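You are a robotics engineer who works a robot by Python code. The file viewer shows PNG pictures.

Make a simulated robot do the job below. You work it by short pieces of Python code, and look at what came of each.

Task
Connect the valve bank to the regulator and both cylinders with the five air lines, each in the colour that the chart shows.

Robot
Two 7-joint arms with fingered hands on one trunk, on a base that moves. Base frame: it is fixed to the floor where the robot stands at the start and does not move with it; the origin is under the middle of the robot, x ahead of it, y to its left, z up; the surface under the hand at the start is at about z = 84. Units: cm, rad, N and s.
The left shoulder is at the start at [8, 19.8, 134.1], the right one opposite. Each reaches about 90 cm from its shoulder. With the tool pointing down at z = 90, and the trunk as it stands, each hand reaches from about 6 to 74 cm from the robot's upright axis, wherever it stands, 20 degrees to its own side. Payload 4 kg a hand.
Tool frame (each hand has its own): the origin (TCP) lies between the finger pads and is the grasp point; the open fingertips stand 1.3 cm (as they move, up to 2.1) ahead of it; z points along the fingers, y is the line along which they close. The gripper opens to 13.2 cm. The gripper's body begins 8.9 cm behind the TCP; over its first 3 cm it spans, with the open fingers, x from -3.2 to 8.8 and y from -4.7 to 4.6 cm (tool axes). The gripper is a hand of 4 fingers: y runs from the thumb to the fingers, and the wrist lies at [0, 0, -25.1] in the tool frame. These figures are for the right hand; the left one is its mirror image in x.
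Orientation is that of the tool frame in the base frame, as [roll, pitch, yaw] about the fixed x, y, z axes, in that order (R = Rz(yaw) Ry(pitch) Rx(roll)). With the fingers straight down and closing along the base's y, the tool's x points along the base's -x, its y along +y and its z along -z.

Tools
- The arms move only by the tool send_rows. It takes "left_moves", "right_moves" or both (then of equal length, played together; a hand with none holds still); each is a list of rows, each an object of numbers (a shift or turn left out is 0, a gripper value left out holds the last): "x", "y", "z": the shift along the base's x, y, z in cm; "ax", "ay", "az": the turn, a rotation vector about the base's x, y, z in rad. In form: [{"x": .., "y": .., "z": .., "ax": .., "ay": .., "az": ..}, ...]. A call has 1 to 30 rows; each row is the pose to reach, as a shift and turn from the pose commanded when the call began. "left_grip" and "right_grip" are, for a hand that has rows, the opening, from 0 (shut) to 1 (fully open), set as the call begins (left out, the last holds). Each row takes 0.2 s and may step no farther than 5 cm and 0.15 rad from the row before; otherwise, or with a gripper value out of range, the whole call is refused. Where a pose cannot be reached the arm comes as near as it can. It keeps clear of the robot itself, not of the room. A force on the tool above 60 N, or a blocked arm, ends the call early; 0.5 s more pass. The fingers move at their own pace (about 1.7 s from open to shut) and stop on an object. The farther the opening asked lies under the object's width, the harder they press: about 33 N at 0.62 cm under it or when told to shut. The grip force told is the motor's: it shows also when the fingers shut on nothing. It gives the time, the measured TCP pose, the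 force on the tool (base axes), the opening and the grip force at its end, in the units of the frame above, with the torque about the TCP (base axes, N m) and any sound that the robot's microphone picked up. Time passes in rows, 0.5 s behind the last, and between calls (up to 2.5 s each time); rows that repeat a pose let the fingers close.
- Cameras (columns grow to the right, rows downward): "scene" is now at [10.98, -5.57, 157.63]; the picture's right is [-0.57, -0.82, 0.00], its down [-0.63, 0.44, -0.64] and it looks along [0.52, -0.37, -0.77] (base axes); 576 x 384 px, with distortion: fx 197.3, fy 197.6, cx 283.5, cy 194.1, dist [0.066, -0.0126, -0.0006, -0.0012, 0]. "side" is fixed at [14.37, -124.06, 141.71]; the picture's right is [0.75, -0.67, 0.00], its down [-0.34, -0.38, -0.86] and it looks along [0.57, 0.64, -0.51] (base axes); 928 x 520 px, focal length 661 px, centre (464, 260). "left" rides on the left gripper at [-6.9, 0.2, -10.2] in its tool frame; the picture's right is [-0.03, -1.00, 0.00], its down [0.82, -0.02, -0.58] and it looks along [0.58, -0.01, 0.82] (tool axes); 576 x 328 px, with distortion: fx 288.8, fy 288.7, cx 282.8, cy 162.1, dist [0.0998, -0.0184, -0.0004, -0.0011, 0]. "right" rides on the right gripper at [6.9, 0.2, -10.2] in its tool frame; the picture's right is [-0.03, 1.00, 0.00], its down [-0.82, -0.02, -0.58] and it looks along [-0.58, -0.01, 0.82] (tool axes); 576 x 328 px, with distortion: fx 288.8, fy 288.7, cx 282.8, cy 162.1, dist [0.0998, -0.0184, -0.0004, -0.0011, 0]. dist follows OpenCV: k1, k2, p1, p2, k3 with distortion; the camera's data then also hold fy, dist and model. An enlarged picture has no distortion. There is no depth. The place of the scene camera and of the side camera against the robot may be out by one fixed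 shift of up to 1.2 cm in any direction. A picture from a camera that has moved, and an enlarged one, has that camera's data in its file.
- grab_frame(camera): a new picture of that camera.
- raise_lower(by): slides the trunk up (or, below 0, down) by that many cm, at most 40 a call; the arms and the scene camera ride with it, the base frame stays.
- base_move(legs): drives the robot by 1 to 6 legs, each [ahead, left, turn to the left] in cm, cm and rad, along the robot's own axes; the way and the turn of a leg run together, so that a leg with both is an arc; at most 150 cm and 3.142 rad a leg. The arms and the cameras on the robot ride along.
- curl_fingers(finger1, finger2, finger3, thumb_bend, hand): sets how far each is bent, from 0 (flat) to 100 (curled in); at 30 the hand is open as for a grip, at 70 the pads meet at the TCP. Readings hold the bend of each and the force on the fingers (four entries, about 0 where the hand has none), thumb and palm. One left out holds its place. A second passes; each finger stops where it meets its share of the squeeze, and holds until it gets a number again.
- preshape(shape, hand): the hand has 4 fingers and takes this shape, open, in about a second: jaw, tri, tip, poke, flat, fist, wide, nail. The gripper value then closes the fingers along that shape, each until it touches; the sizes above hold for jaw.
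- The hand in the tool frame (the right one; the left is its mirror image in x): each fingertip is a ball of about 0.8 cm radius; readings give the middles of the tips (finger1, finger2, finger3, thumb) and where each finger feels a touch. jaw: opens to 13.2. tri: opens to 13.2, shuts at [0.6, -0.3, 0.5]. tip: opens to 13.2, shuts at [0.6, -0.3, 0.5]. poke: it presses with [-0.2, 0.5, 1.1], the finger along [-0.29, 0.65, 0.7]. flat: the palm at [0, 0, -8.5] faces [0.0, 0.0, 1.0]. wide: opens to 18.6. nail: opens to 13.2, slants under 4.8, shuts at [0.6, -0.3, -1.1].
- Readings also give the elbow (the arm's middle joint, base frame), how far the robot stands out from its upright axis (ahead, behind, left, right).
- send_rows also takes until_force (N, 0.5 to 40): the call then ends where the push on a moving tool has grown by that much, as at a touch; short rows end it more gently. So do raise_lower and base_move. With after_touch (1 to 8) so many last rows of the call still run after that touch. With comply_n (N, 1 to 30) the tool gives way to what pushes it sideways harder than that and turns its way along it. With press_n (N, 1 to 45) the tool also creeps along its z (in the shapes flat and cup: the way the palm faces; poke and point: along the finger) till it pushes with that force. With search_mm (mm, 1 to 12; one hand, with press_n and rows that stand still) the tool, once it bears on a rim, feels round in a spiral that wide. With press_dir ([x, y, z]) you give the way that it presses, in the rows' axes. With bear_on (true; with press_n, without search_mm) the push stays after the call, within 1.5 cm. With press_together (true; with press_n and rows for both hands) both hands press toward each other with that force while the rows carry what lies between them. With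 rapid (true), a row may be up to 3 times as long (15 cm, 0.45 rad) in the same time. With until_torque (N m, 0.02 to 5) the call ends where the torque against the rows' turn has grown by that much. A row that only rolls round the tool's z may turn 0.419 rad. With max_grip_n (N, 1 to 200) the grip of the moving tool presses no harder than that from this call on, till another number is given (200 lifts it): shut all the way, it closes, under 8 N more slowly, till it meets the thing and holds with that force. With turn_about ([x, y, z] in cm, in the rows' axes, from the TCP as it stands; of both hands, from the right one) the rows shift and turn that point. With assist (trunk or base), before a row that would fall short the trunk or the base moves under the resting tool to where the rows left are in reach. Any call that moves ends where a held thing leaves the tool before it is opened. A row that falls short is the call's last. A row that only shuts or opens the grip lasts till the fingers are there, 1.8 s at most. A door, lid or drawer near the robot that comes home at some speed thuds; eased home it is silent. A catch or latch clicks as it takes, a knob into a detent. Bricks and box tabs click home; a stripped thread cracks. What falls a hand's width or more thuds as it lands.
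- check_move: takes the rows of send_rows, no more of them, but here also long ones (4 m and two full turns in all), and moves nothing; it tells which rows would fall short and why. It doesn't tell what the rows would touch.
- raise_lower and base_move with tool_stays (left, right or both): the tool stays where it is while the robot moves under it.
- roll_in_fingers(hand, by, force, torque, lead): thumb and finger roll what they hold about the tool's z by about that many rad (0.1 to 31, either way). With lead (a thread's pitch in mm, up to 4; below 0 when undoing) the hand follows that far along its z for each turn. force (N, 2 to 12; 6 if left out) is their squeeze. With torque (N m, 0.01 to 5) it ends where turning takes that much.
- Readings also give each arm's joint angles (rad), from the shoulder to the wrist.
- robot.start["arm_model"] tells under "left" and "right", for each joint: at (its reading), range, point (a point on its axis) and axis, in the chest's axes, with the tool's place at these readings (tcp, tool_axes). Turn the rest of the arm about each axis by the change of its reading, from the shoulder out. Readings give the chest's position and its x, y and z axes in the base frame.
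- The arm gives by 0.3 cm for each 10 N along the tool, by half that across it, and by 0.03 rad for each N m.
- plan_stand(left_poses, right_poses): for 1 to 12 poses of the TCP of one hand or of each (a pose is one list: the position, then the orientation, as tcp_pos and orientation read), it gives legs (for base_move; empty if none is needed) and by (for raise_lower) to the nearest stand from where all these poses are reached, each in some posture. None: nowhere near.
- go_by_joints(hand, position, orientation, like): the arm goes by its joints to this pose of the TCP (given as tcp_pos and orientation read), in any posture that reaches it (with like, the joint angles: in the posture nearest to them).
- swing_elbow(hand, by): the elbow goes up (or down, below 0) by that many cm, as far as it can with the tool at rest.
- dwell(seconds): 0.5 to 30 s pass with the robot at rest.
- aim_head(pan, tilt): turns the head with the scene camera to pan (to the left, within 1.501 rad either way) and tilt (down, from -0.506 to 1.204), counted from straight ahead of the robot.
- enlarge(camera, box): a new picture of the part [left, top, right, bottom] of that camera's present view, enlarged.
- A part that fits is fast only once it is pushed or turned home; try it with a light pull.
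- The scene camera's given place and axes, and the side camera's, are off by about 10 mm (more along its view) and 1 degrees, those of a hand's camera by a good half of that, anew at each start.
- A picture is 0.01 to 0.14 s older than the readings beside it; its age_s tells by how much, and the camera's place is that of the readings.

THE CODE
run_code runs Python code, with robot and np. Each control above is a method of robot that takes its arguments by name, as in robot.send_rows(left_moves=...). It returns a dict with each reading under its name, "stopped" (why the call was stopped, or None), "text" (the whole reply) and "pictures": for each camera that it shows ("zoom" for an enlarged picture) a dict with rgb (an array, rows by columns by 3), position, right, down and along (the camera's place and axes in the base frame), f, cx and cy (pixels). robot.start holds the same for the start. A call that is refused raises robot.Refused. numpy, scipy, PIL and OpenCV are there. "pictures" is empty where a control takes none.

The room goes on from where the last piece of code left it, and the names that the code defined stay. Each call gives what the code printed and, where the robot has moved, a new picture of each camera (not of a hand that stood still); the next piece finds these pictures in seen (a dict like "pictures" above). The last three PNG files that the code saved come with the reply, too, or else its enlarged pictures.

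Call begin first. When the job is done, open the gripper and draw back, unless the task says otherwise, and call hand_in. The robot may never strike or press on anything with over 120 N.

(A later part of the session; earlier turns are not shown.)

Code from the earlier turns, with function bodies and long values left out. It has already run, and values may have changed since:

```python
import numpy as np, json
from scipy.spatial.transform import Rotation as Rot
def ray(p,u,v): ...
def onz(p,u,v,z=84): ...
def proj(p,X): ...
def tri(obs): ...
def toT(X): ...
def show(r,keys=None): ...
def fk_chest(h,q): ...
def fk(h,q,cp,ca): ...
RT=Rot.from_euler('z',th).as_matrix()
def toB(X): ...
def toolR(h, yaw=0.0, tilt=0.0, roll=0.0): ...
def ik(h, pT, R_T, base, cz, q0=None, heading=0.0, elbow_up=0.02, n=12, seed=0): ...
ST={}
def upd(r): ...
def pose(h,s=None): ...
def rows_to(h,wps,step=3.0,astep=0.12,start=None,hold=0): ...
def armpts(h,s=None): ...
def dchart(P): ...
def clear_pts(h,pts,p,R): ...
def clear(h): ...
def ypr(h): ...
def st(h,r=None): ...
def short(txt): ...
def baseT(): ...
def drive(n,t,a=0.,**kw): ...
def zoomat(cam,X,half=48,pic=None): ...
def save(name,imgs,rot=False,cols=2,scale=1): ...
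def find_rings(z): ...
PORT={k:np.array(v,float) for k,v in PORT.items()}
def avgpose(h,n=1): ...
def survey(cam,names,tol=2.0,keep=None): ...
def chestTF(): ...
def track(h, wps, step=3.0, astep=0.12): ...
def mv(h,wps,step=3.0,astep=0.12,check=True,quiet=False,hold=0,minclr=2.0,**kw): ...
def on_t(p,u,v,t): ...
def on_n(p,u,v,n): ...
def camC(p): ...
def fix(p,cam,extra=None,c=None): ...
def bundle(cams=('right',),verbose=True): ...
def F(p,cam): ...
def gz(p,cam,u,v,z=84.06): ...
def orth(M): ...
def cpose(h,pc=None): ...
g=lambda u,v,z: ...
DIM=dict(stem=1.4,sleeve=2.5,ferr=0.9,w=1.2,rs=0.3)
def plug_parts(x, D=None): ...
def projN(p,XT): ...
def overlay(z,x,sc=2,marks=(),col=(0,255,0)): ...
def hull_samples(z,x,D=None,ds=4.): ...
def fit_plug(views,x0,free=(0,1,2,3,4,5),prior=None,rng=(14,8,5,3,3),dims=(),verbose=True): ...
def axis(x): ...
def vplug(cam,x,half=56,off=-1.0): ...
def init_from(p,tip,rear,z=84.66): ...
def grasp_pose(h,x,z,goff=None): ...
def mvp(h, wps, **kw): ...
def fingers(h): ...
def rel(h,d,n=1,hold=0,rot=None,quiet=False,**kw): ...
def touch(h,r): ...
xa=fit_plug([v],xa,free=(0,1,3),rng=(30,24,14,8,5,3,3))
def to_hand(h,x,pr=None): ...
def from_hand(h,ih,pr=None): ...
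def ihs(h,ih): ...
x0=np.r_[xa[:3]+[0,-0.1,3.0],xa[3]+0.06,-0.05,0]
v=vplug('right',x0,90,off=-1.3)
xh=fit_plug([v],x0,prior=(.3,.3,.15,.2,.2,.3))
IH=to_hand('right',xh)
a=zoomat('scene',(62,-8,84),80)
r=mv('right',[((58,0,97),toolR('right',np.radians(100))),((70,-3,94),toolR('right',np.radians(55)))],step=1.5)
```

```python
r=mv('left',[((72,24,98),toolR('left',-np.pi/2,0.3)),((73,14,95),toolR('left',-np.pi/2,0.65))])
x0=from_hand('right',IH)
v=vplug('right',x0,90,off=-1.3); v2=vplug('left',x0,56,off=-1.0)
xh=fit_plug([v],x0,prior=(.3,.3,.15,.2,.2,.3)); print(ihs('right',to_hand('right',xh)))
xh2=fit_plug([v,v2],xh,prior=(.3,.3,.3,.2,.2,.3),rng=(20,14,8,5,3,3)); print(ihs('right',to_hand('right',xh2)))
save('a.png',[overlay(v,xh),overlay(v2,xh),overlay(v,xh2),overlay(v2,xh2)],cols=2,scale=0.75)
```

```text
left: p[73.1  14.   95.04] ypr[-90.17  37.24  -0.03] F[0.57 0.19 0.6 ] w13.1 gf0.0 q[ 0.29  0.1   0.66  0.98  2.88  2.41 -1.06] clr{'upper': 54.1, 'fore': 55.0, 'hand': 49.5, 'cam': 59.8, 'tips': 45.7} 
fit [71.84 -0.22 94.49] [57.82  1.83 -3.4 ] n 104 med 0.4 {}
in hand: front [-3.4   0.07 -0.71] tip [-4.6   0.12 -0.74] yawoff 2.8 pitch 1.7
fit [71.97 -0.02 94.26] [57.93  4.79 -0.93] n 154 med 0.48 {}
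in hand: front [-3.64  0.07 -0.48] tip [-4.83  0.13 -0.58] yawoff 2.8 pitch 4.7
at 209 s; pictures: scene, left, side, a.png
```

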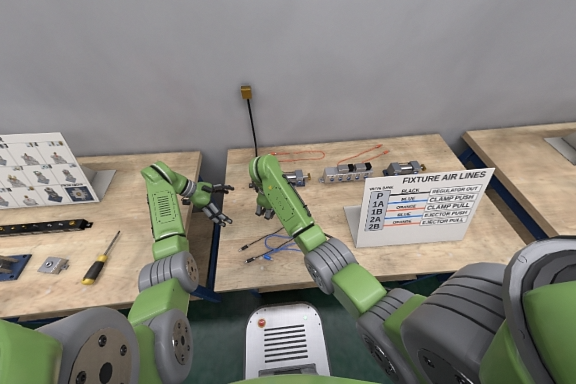

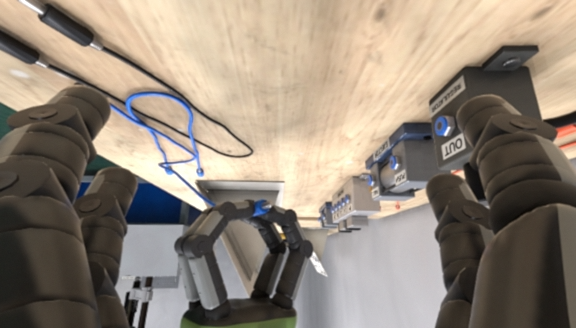

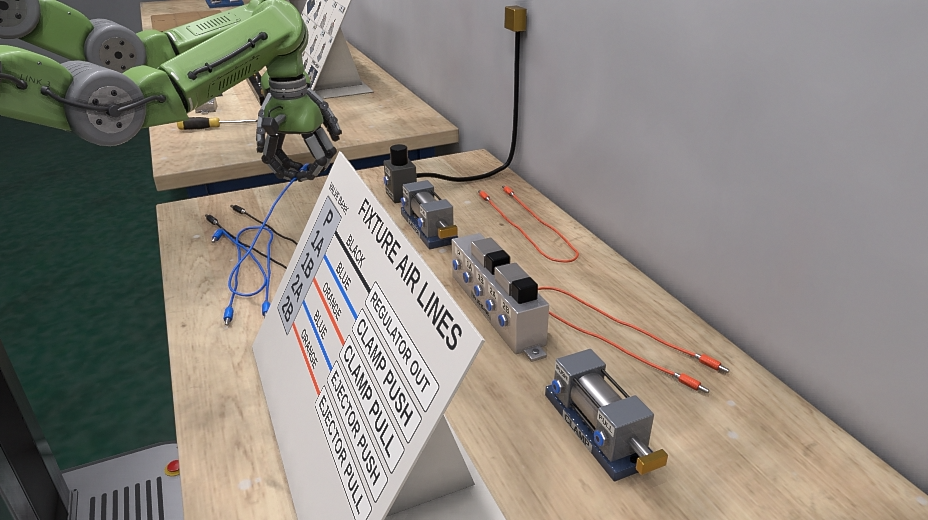

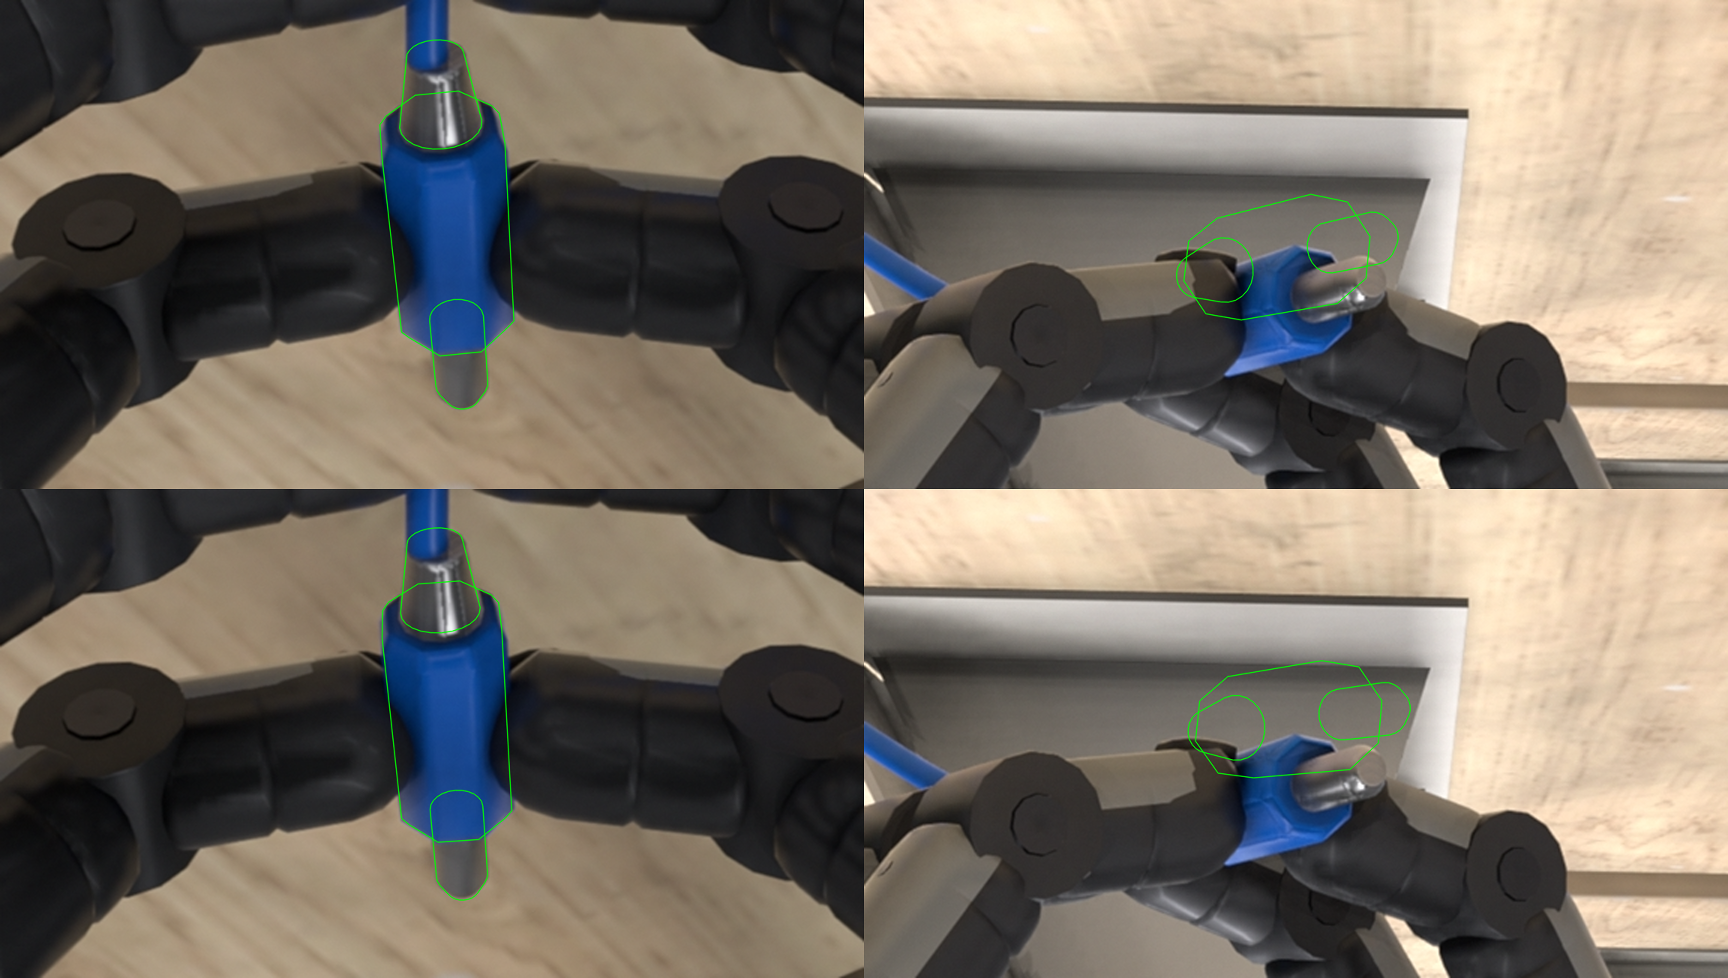

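```python
p,R=cpose('right')
tipv=projN(v,xh[:3]+1.2*axis(xh))[0]; frv=projN(v,xh[:3])[0]
Xt,e=tri([(v,*tipv),(v2,338.7,184.7)]); Xf,e2=tri([(v,*frv),(v2,300.7,198.7)])
print(R.T@(toT(Xt)-p),e,R.T@(toT(Xf)-p),e2)
x0=xh.copy(); x0[:3]=toT(Xf)
xh2=fit_plug([v,v2],x0,prior=(.1,.1,.1,.2,.2,.3),rng=(8,5,3,3),dims=('stem','sleeve','w','rs')); print(ihs('right',to_hand('right',xh2)))
tips=[p+R@np.array(t) for t in ST['right_fingertips']]
save('a.png',[overlay(v,xh2,marks=tips),overlay(v2,xh2,marks=tips)],cols=1)
```

```text
[-4.22  0.07 -1.12] [0.06349556263454226, 0.06349556263455029] [-2.94  0.   -1.2 ] [0.06675974928878693, 0.06675974928877221]
fit [71.51 -0.7  95.01] [57.62 -3.12 -3.98] n 157 med 0.43 {'stem': np.float64(1.301), 'sleeve': np.float64(2.557), 'w': np.float64(1.135), 'rs': np.float64(0.278)}
in hand: front [-2.82  0.05 -1.23] tip [-4.02  0.11 -1.16] yawoff 2.6 pitch -3.2
at 209 s; pictures: a.png
```

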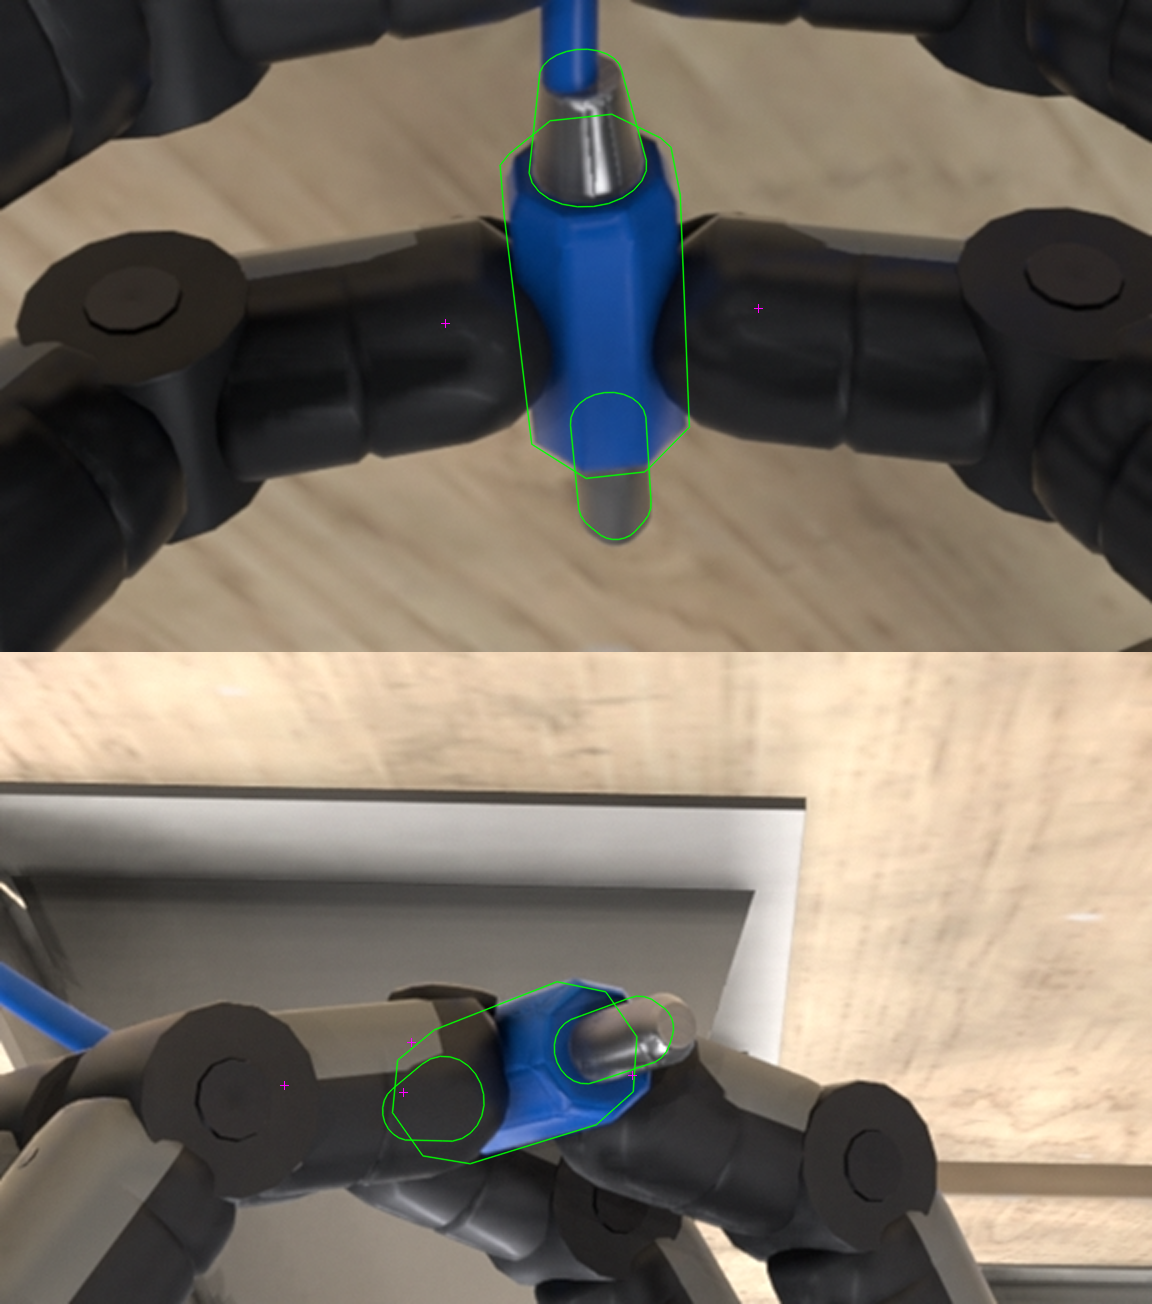

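```python
def mkIH(h,front,yawoff,pitch,roll=0.):
    # plug frame in the tool frame, from offsets against the nominal (level, straight ahead) hold
    R0=toolR(h,0,0); Rp=Rot.from_euler('ZYX',[np.radians(yawoff),-np.radians(pitch),np.radians(roll)]).as_matrix()
    return np.array(front,float),R0.T@Rp
IH=mkIH('right',(-2.97,0.04,-1.2),2.7,-3.3,-4); print(ihs('right',IH))
PYAW=np.radians(-0.14); PAX=np.array([np.cos(PYAW),np.sin(PYAW),0])
def port_pose(h,ih,name,gap,roll=0.,dt=0.,dz=0.,pitch=0.):
    # tool pose that puts the stem's tip 'gap' before the port face
    R0=toolR(h,PYAW,0,roll); d=R0@ih[1][:,0]; a=np.array([PAX[0]*np.cos(pitch),PAX[1]*np.cos(pitch),np.sin(pitch)]); c=np.cross(d,a)
    R=Rot.from_rotvec(c/np.linalg.norm(c)*np.arctan2(np.linalg.norm(c),d@a)).as_matrix()@R0
    tip=PORT[name]-gap*PAX+[0,dt,dz]
    return tip-R@(ih[0]+DIM['stem']*ih[1][:,0]),R
pp,RR=port_pose('right',IH,'EPUSH',3.0); print(pp)
r=mv('right',[(pp+[-2,0,3],RR),(pp,RR)],step=1.5)
r=mvp('right',[port_pose('right',IH,'EPUSH',0.8)],step=1.0,hold=2,until_force=4)
r=mv('left',[((82,14,95),toolR('left',-np.pi/2,0.65))])
x0=from_hand('right',IH); print(x0[:3]+1.2*axis(x0)-PORT['EPUSH'],np.degrees(x0[3:]))
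v=vplug('right',x0,90,off=0); v2=vplug('left',x0,56,off=1.0); v3=vplug('side',x0,77,off=1)
mk=[PORT['EPUSH']]
save('a.png',[overlay(v,x0,marks=mk),overlay(v2,x0,marks=mk),overlay(v3,x0,sc=1,marks=mk)],cols=2,scale=0.8)
```

```text
in hand: front [-2.97  0.04 -1.2 ] tip [-4.17  0.1  -1.13] yawoff 2.7 pitch -3.3
[79.44 -7.98 86.69]
right: p[79.28 -8.16 86.58] ypr[-2.49  2.92 -0.21] F[-0.34  0.41 -0.1 ] w0.13 gf14.9 q[-0.31  0.43  0.32  0.83  2.53  1.85  1.34] clr{'upper': 20.5, 'fore': 18.1, 'hand': 23.0, 'cam': 26.0, 'tips': 23.0} 
right: p[81.44 -7.77 86.65] ypr[-2.89  3.09  0.21] F[0.1  0.35 0.1 ] w0.13 gf14.8 q[-0.3   0.56  0.24  0.73  2.57  1.78  1.38] clr{'upper': 20.0, 'fore': 18.0, 'hand': 23.9, 'cam': 27.0, 'tips': 23.9} 
NOT MOVED: left hand would fall short: row 2, 3 (row 2: joint 5 at its end (1 is at the shoulder); short by 2.4 cm and 0.0 rad; another posture of the arm reaches the last pose; with assist the robot looks for a place from which the rows are in reach)
[-0.81  0.13 -0.01] [-0.13 -0.09 -3.95]
at 213 s; pictures: scene, right, side, a.png
```

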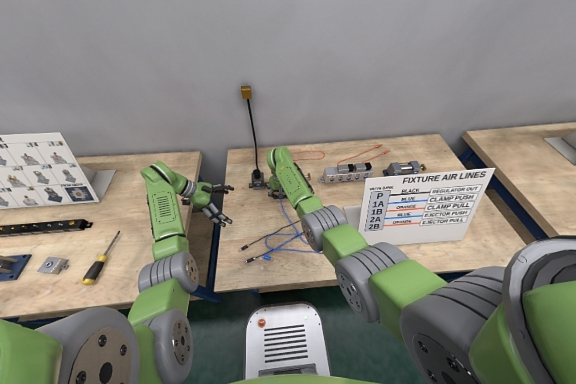

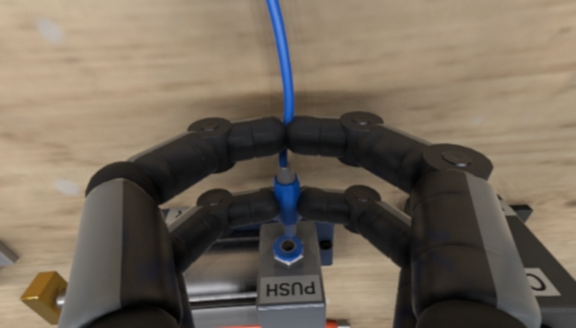

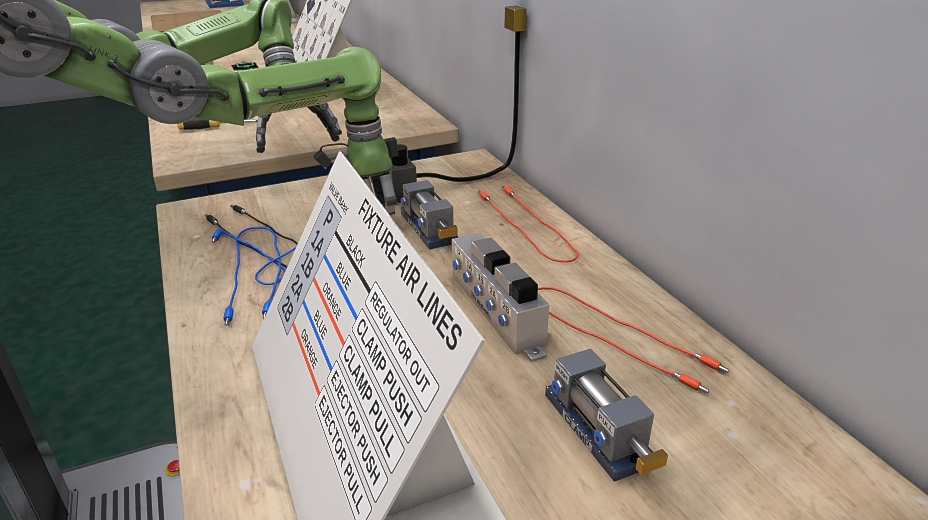

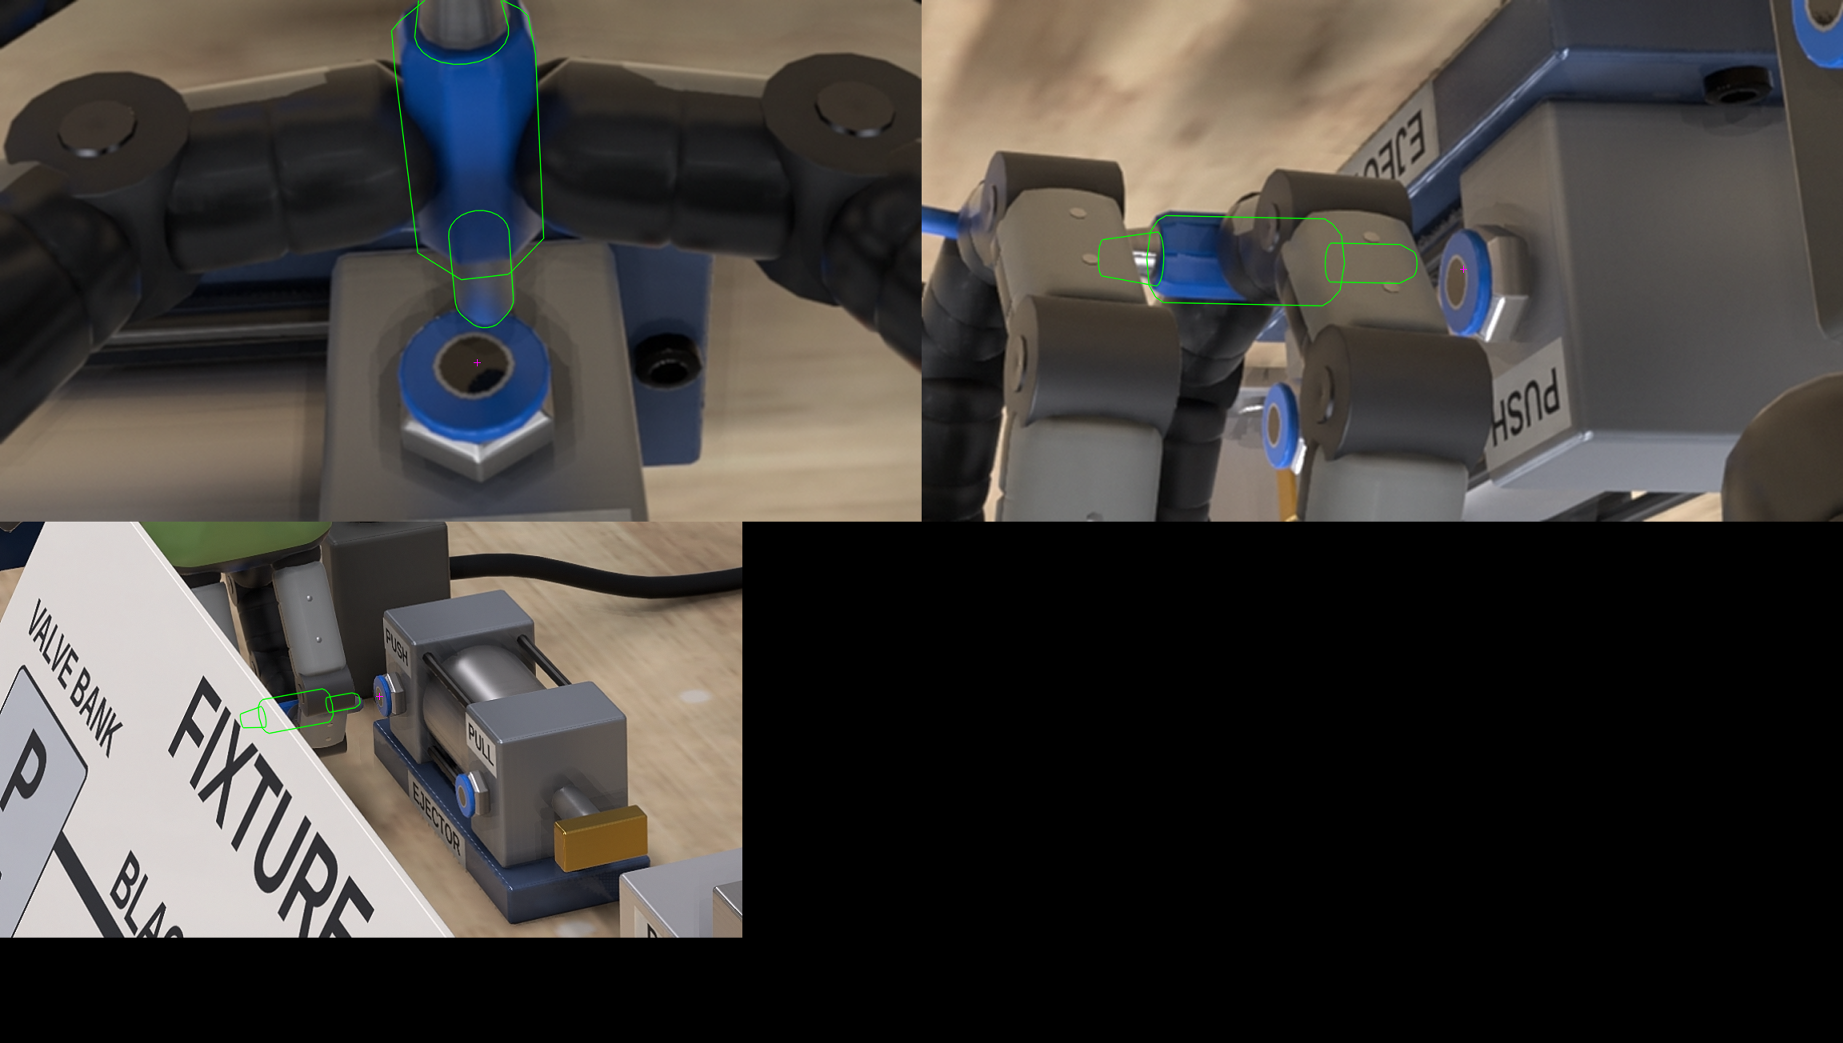

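```python
def tiperr(h,name,ih):
    x=from_hand(h,ih); return x[:3]+DIM['stem']*axis(x)-PORT[name]
r=rel('right',(0.4,-0.13,0),n=2,hold=2); print(tiperr('right','EPUSH',IH))
r=rel('right',PAX*1.7,n=17,until_force=4); print(tiperr('right','EPUSH',IH)); fingers('right')
x0=from_hand('right',IH)
v=vplug('right',x0,90,off=0); v2=vplug('left',x0,56,off=1.0); v3=vplug('side',x0,77,off=1)
save('a.png',[overlay(v,x0,marks=mk),overlay(v2,x0,marks=mk)],cols=2,scale=0.8)
```

```text
right: p[81.86 -7.88 86.78] ypr[-2.89  3.09  0.21] F[-0.07 -0.44 -0.1 ] w0.13 gf15.1 q[-0.3   0.58  0.23  0.71  2.58  1.76  1.38] clr{'upper': 19.9, 'fore': 18.0, 'hand': 24.1, 'cam': 27.0, 'tips': 23.9} 
[-0.49  0.25 -0.04]
right: p[82.6  -7.91 86.82] ypr[-3.    3.21  0.21] F[-2.82 -1.02  1.7 ] w0.16 gf14.5 q[-0.29  0.62  0.2   0.67  2.59  1.73  1.39] clr{'upper': 19.7, 'fore': 17.9, 'hand': 24.2, 'cam': 27.2, 'tips': 24.1} STOP stopped in row 9 (right hand): the force on the tool changed by as much as was asked; the commanded pose now lies on the row's line, as far along as the tool got
[0.23 0.16 0.03]
  tips [[1.81, 0.62, -1.11], [-1.76, 1.17, -1.16], [-1.78, -1.13, -1.21], [1.79, -0.7, -1.05]] ff [0.0, 12.4, 14.4, 0.0, 0.0, 0.0] bend [76.0, 74.0, 73.0, 85.0]
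at 216 s; pictures: scene, right, side, a.png
```

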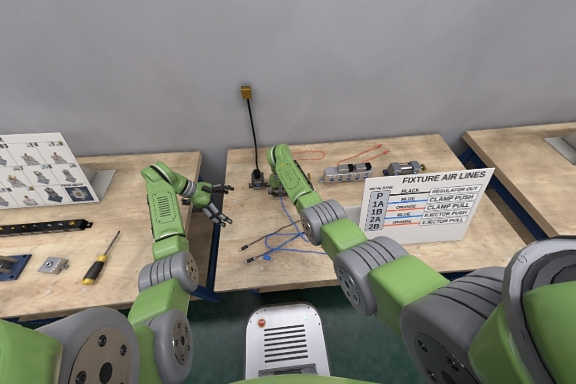

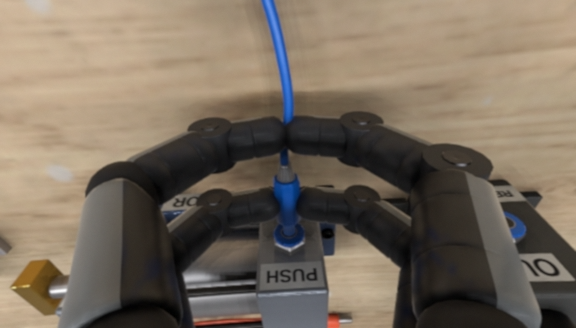

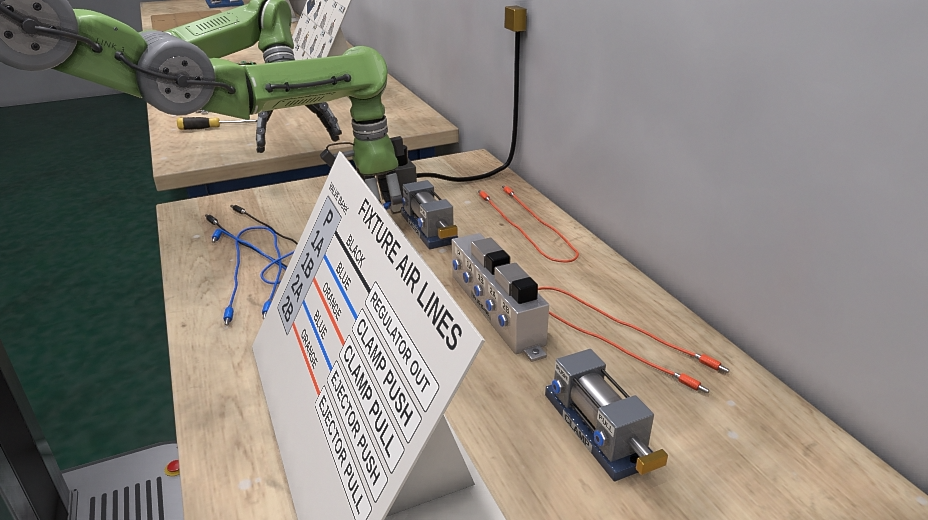

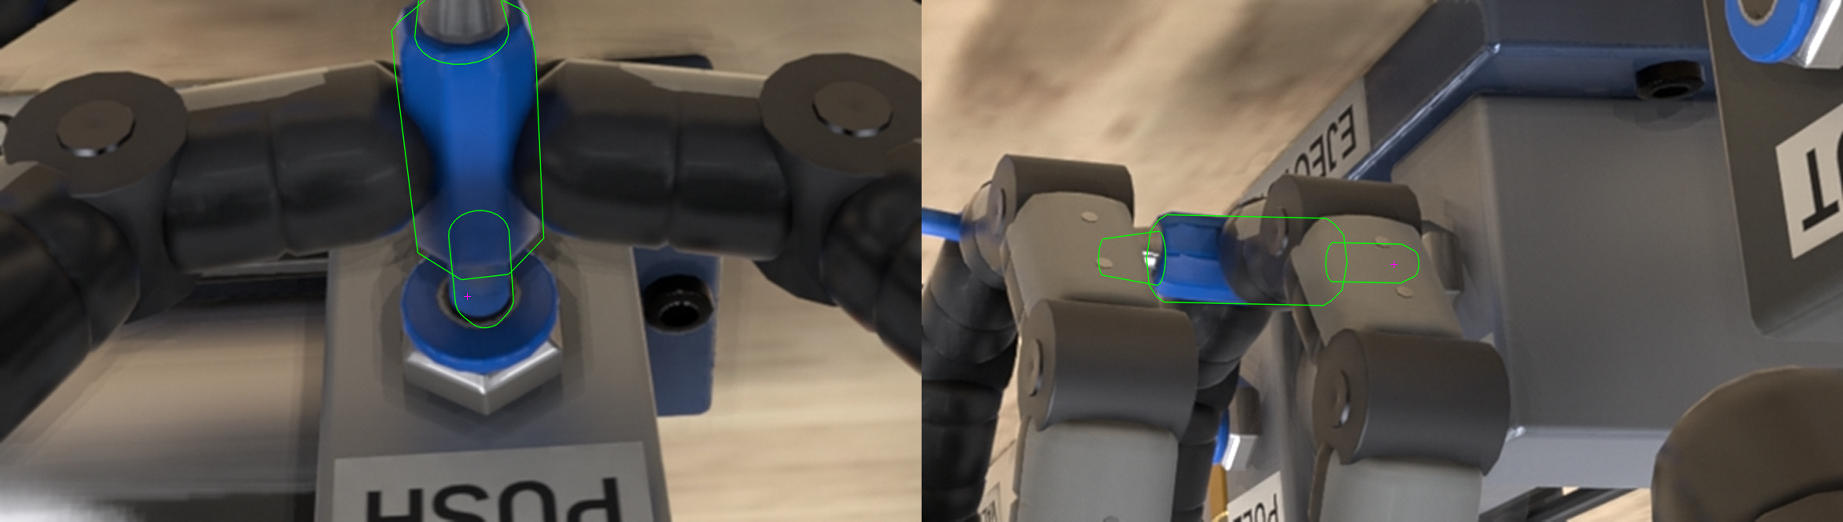

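```python
def fmean(h,r):
    for k in r:
        if k.startswith(h) and 'mean' in k: return toT(r[k])
    return toT(r[h+'_wrist_force'])
def ring_rel(h,name,ih=None):
    pass
for i in range(8):
    r=rel('right',PAX*0.12+(np.array([0,-0.03,0.04]) if i==0 else 0),n=1,hold=3,quiet=True)
    f=fmean('right',r); print(i,tiperr('right','EPUSH',IH),f,ST['right_finger forces'][:4])
    if i==0: print([k for k in r if 'right' in k]); print(r['text'][-400:])
    if -f[0]>11: break
x0=from_hand('right',IH)
v=vplug('right',x0,90,off=0); v2=vplug('left',x0,56,off=1.0)
save('a.png',[overlay(v,x0,marks=mk),overlay(v2,x0,marks=mk)],cols=2,scale=0.8)
```

```text
0 [0.25 0.14 0.03] [-3.23 -0.38  0.72] [0.0, 12.6, 14.3, 0.0]
['right_tcp_pos', 'right_orientation', 'right_wrist_force', 'right_mean force', 'right_torque', 'right_gripper_width', 'right_gripper_force', 'right_shape', 'right_bend', 'right_finger forces', 'right_fingertips', 'right_touch', 'right_joint angles', 'right_elbow', "right joints allow a turn about the tool's z of"]
ht_elbow: [44.05, -32.24, 118.18]
right joints allow a turn about the tool's z of: [1.571, -4.538]
trunk travel left (down, up): [-81.1, 2.9]
robot x, y, heading: [18.42, -10.32, -0.307]
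stands out: [65.6, 27.5, 39.4, 28.1]
chest position: [18.4, -10.63, 140.26]
chest axes: [[0.9524, -0.3047, -0.0023], [0.3047, 0.9524, -0.0007], [0.0024, -0.0001, 1.0]]
head pan, tilt: [-0.099, 1.0]
stops so far: 1
1 [ 0.31 -0.03 -0.02] [-4.78 -0.09  1.16] [0.0, 13.0, 14.2, 0.1]
2 [0.37 0.11 0.03] [-7.6  -1.28  1.74] [0.0, 12.8, 15.1, 0.0]
3 [ 0.48 -0.01  0.07] [-7.11 -0.57  1.58] [0.1, 13.3, 14.9, 0.0]
4 [ 0.5  -0.01  0.05] [-8.53 -0.24  2.28] [0.0, 13.6, 14.8, 0.0]
5 [ 0.52 -0.02  0.02] [-10.22   0.11   2.82] [0.0, 13.9, 14.9, 0.0]
6 [0.56 0.03 0.09] [-12.66  -0.67   3.08] [0.0, 13.4, 15.6, 0.0]
at 223 s; pictures: scene, right, side, a.png
```

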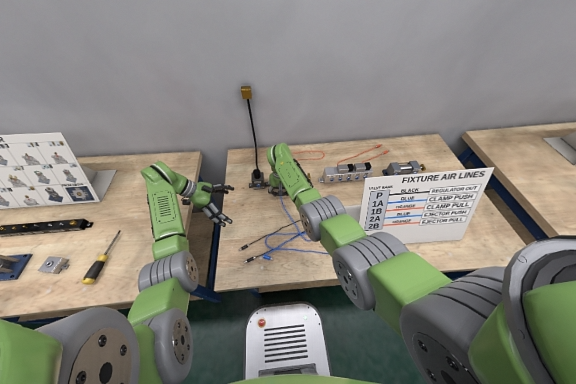

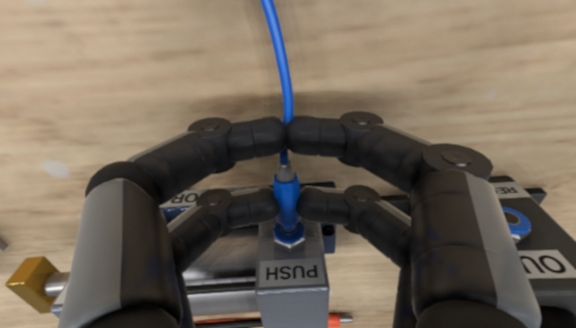

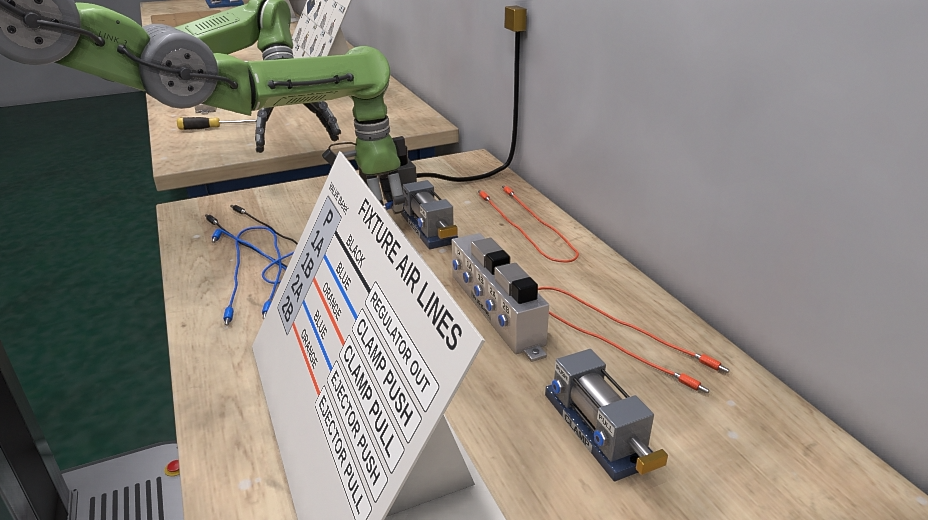

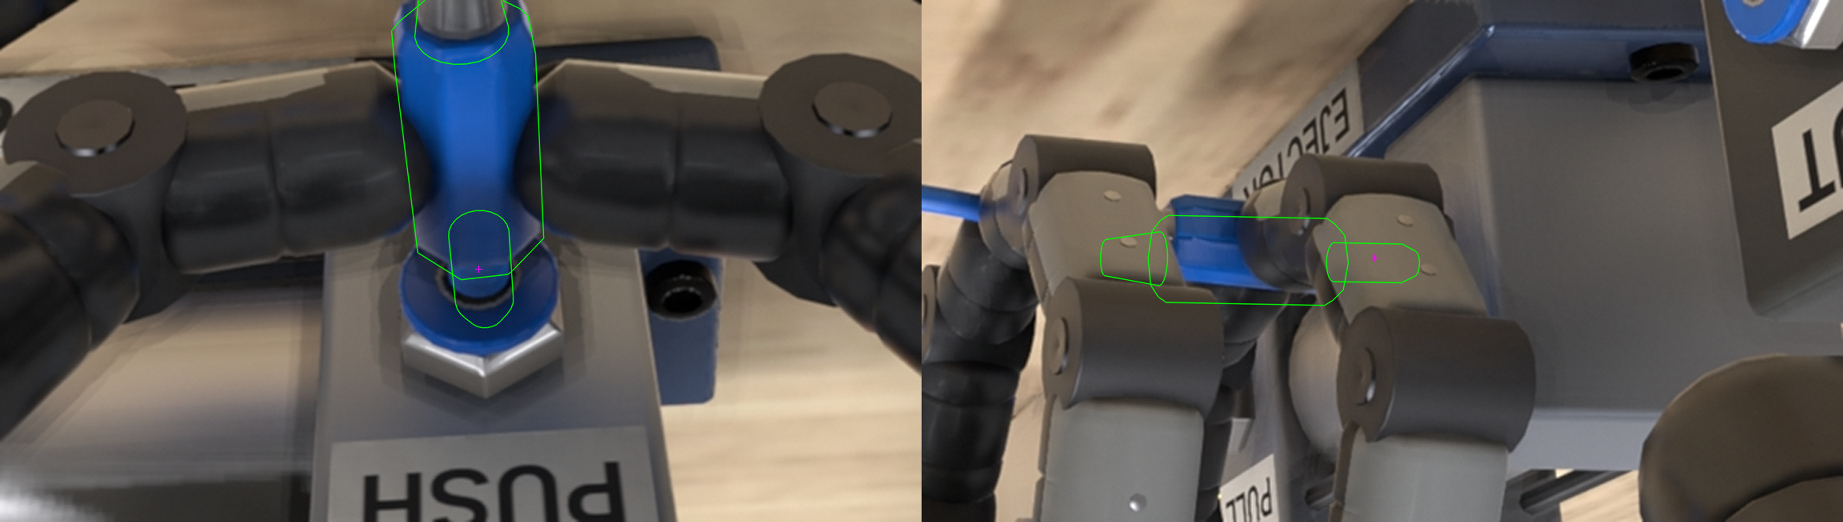

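```python
def stepf(h,d,name,ih,**kw):
    r=rel(h,d,n=1,hold=3,quiet=True,**kw); f=fmean(h,r); print(np.array(d),'->',tiperr(h,name,ih),'F',f,'T',toT(r[h+'_torque']),ST[h+'_finger forces'][:4]); return f
f=stepf('right',(0,0,0.1),'EPUSH',IH,max_grip_n=25,grip=0.0)
f=stepf('right',(0,0,0.06),'EPUSH',IH)
for i in range(5):
    f=stepf('right',PAX*0.12,'EPUSH',IH)
    if -f[0]>18: break
x0=from_hand('right',IH)
v=vplug('right',x0,90,off=0); v2=vplug('left',x0,56,off=1.0)
save('a.png',[overlay(v,x0,marks=mk),overlay(v2,x0,marks=mk)],cols=2,scale=0.8)
```

```text
[0.  0.  0.1] -> [0.59 0.06 0.05] F [-11.87  -0.63   2.19] T [-0.   -0.18 -0.01] [0.1, 21.8, 22.7, 0.0]
[0.   0.   0.06] -> [0.68 0.13 0.13] F [-9.52 -0.23  0.67] T [ 0.06 -0.11 -0.05] [0.0, 21.7, 22.7, 0.0]
[ 0.12 -0.    0.  ] -> [0.7  0.14 0.17] F [-10.23   0.18   0.26] T [-0.03 -0.09  0.  ] [0.1, 22.3, 22.3, 0.1]
[ 0.12 -0.    0.  ] -> [0.75 0.13 0.15] F [-12.09   0.06   1.27] T [-0.01 -0.14 -0.03] [0.0, 22.3, 22.3, 0.0]
[ 0.12 -0.    0.  ] -> [0.84 0.17 0.05] F [-14.1    0.35   1.92] T [-0.01 -0.2  -0.05] [0.1, 22.6, 22.5, 0.1]
[ 0.12 -0.    0.  ] -> [ 0.87  0.16 -0.  ] F [-16.04   0.55   3.02] T [ 0.01 -0.27  0.  ] [0.0, 23.0, 23.2, 0.0]
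[ 0.12 -0.    0.  ] -> [0.89 0.15 0.01] F [-16.9    0.18   3.23] T [-0.01 -0.22 -0.02] [0.1, 23.0, 23.1, 0.1]
at 229 s; pictures: scene, side, a.png
```

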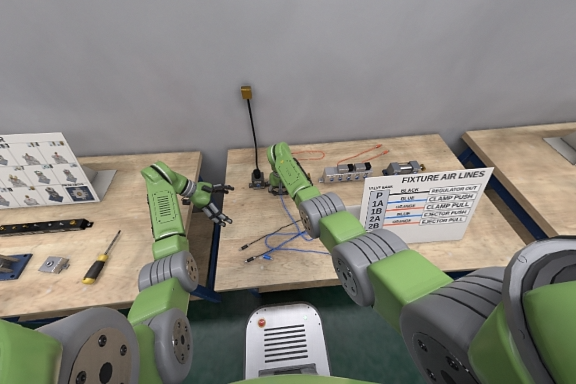

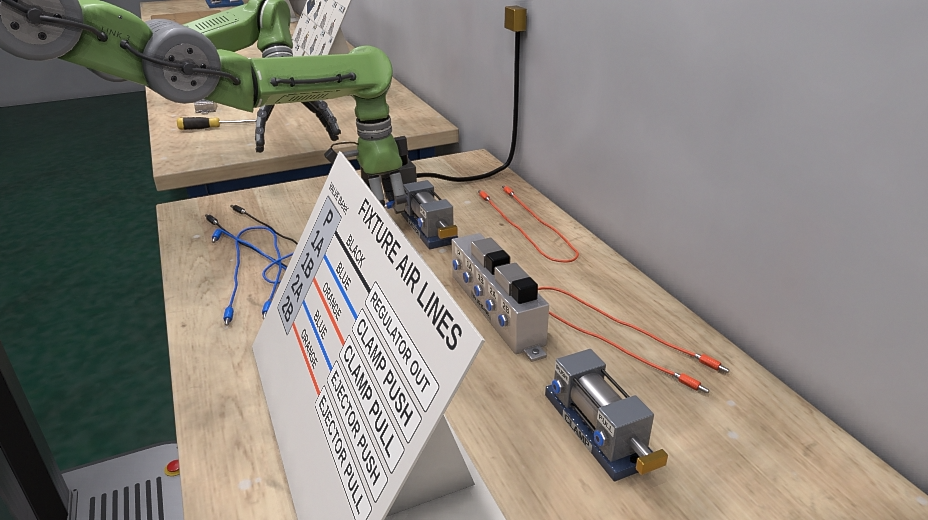

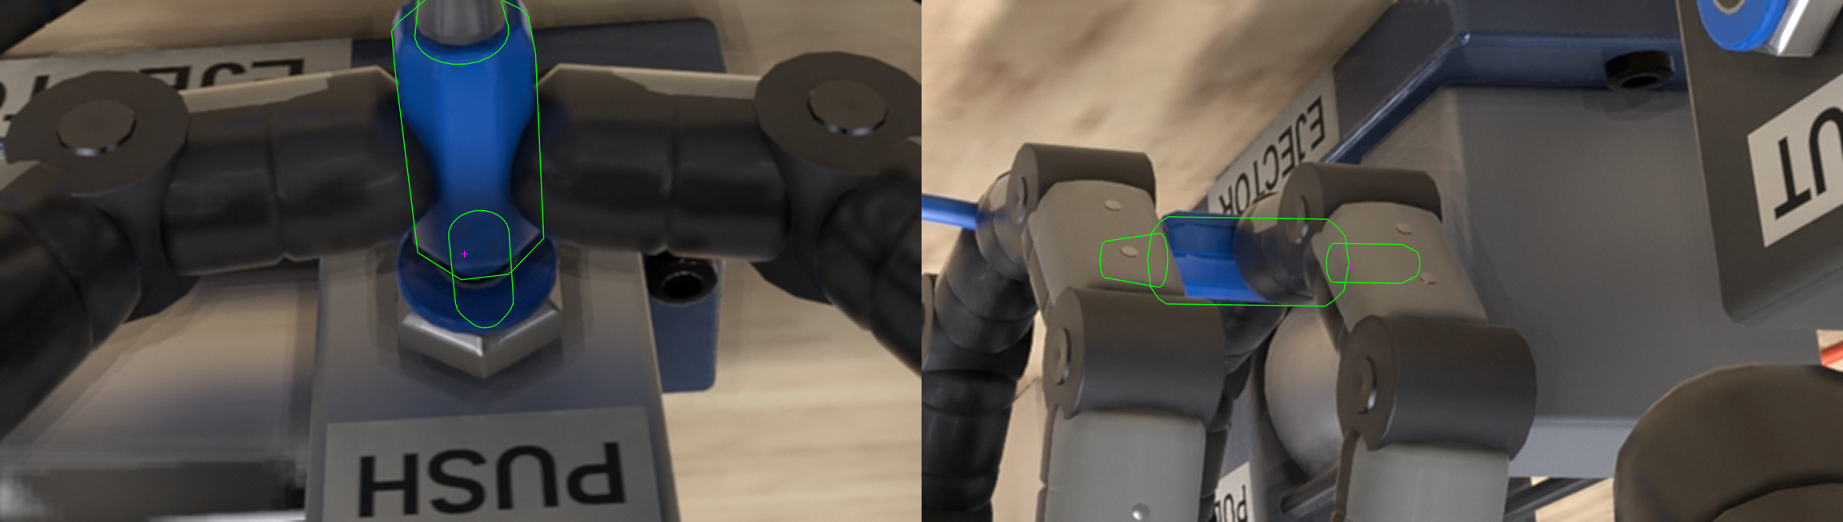

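```python
def rel(h,d,n=1,hold=0,rot=None,quiet=False,**kw):
    d=RT@np.array(d,float); a=RT@np.array(rot if rot is not None else [0,0,0.])
    rows=[dict(x=float(d[0]*i/n),y=float(d[1]*i/n),z=float(d[2]*i/n),ax=float(a[0]*i/n),ay=float(a[1]*i/n),az=float(a[2]*i/n)) for i in range(1,n+1)]; rows+=[rows[-1]]*hold
    if 'grip' in kw: kw[h+'_grip']=kw.pop('grip')
    r=upd(robot.send_rows(**{h+'_moves':rows},**kw))
    if not quiet or r['stopped']: st(h,r)
    snd=[l for l in r['text'].split('\n') if any(w in l for w in('sound','click','thud','heard','microphone','snap','crack'))]
    r['snd']=snd; ST['snd']=snd
    if snd: print('  SOUND',snd)
    return r
for i in range(10):
    f=stepf('right',PAX*0.12+np.array([0,np.clip(0.02*f[1],-.04,.04),np.clip(0.03*f[2],-.08,.08)]),'EPUSH',IH)
    if -f[0]>27 or ST['snd']: break
x0=from_hand('right',IH)
v=vplug('right',x0,90,off=0); v2=vplug('left',x0,56,off=1.0)
save('a.png',[overlay(v,x0,marks=mk),overlay(v2,x0,marks=mk)],cols=2,scale=0.8)
```

```text
SOUND ['heard: snap']
[0.12 0.   0.08] -> [ 1.24 -0.01  0.13] F [-13.9    0.23   1.43] T [ 0.02 -0.19  0.01] [0.0, 23.3, 22.7, 0.0]
at 230 s; pictures: scene, right, side, a.png
```

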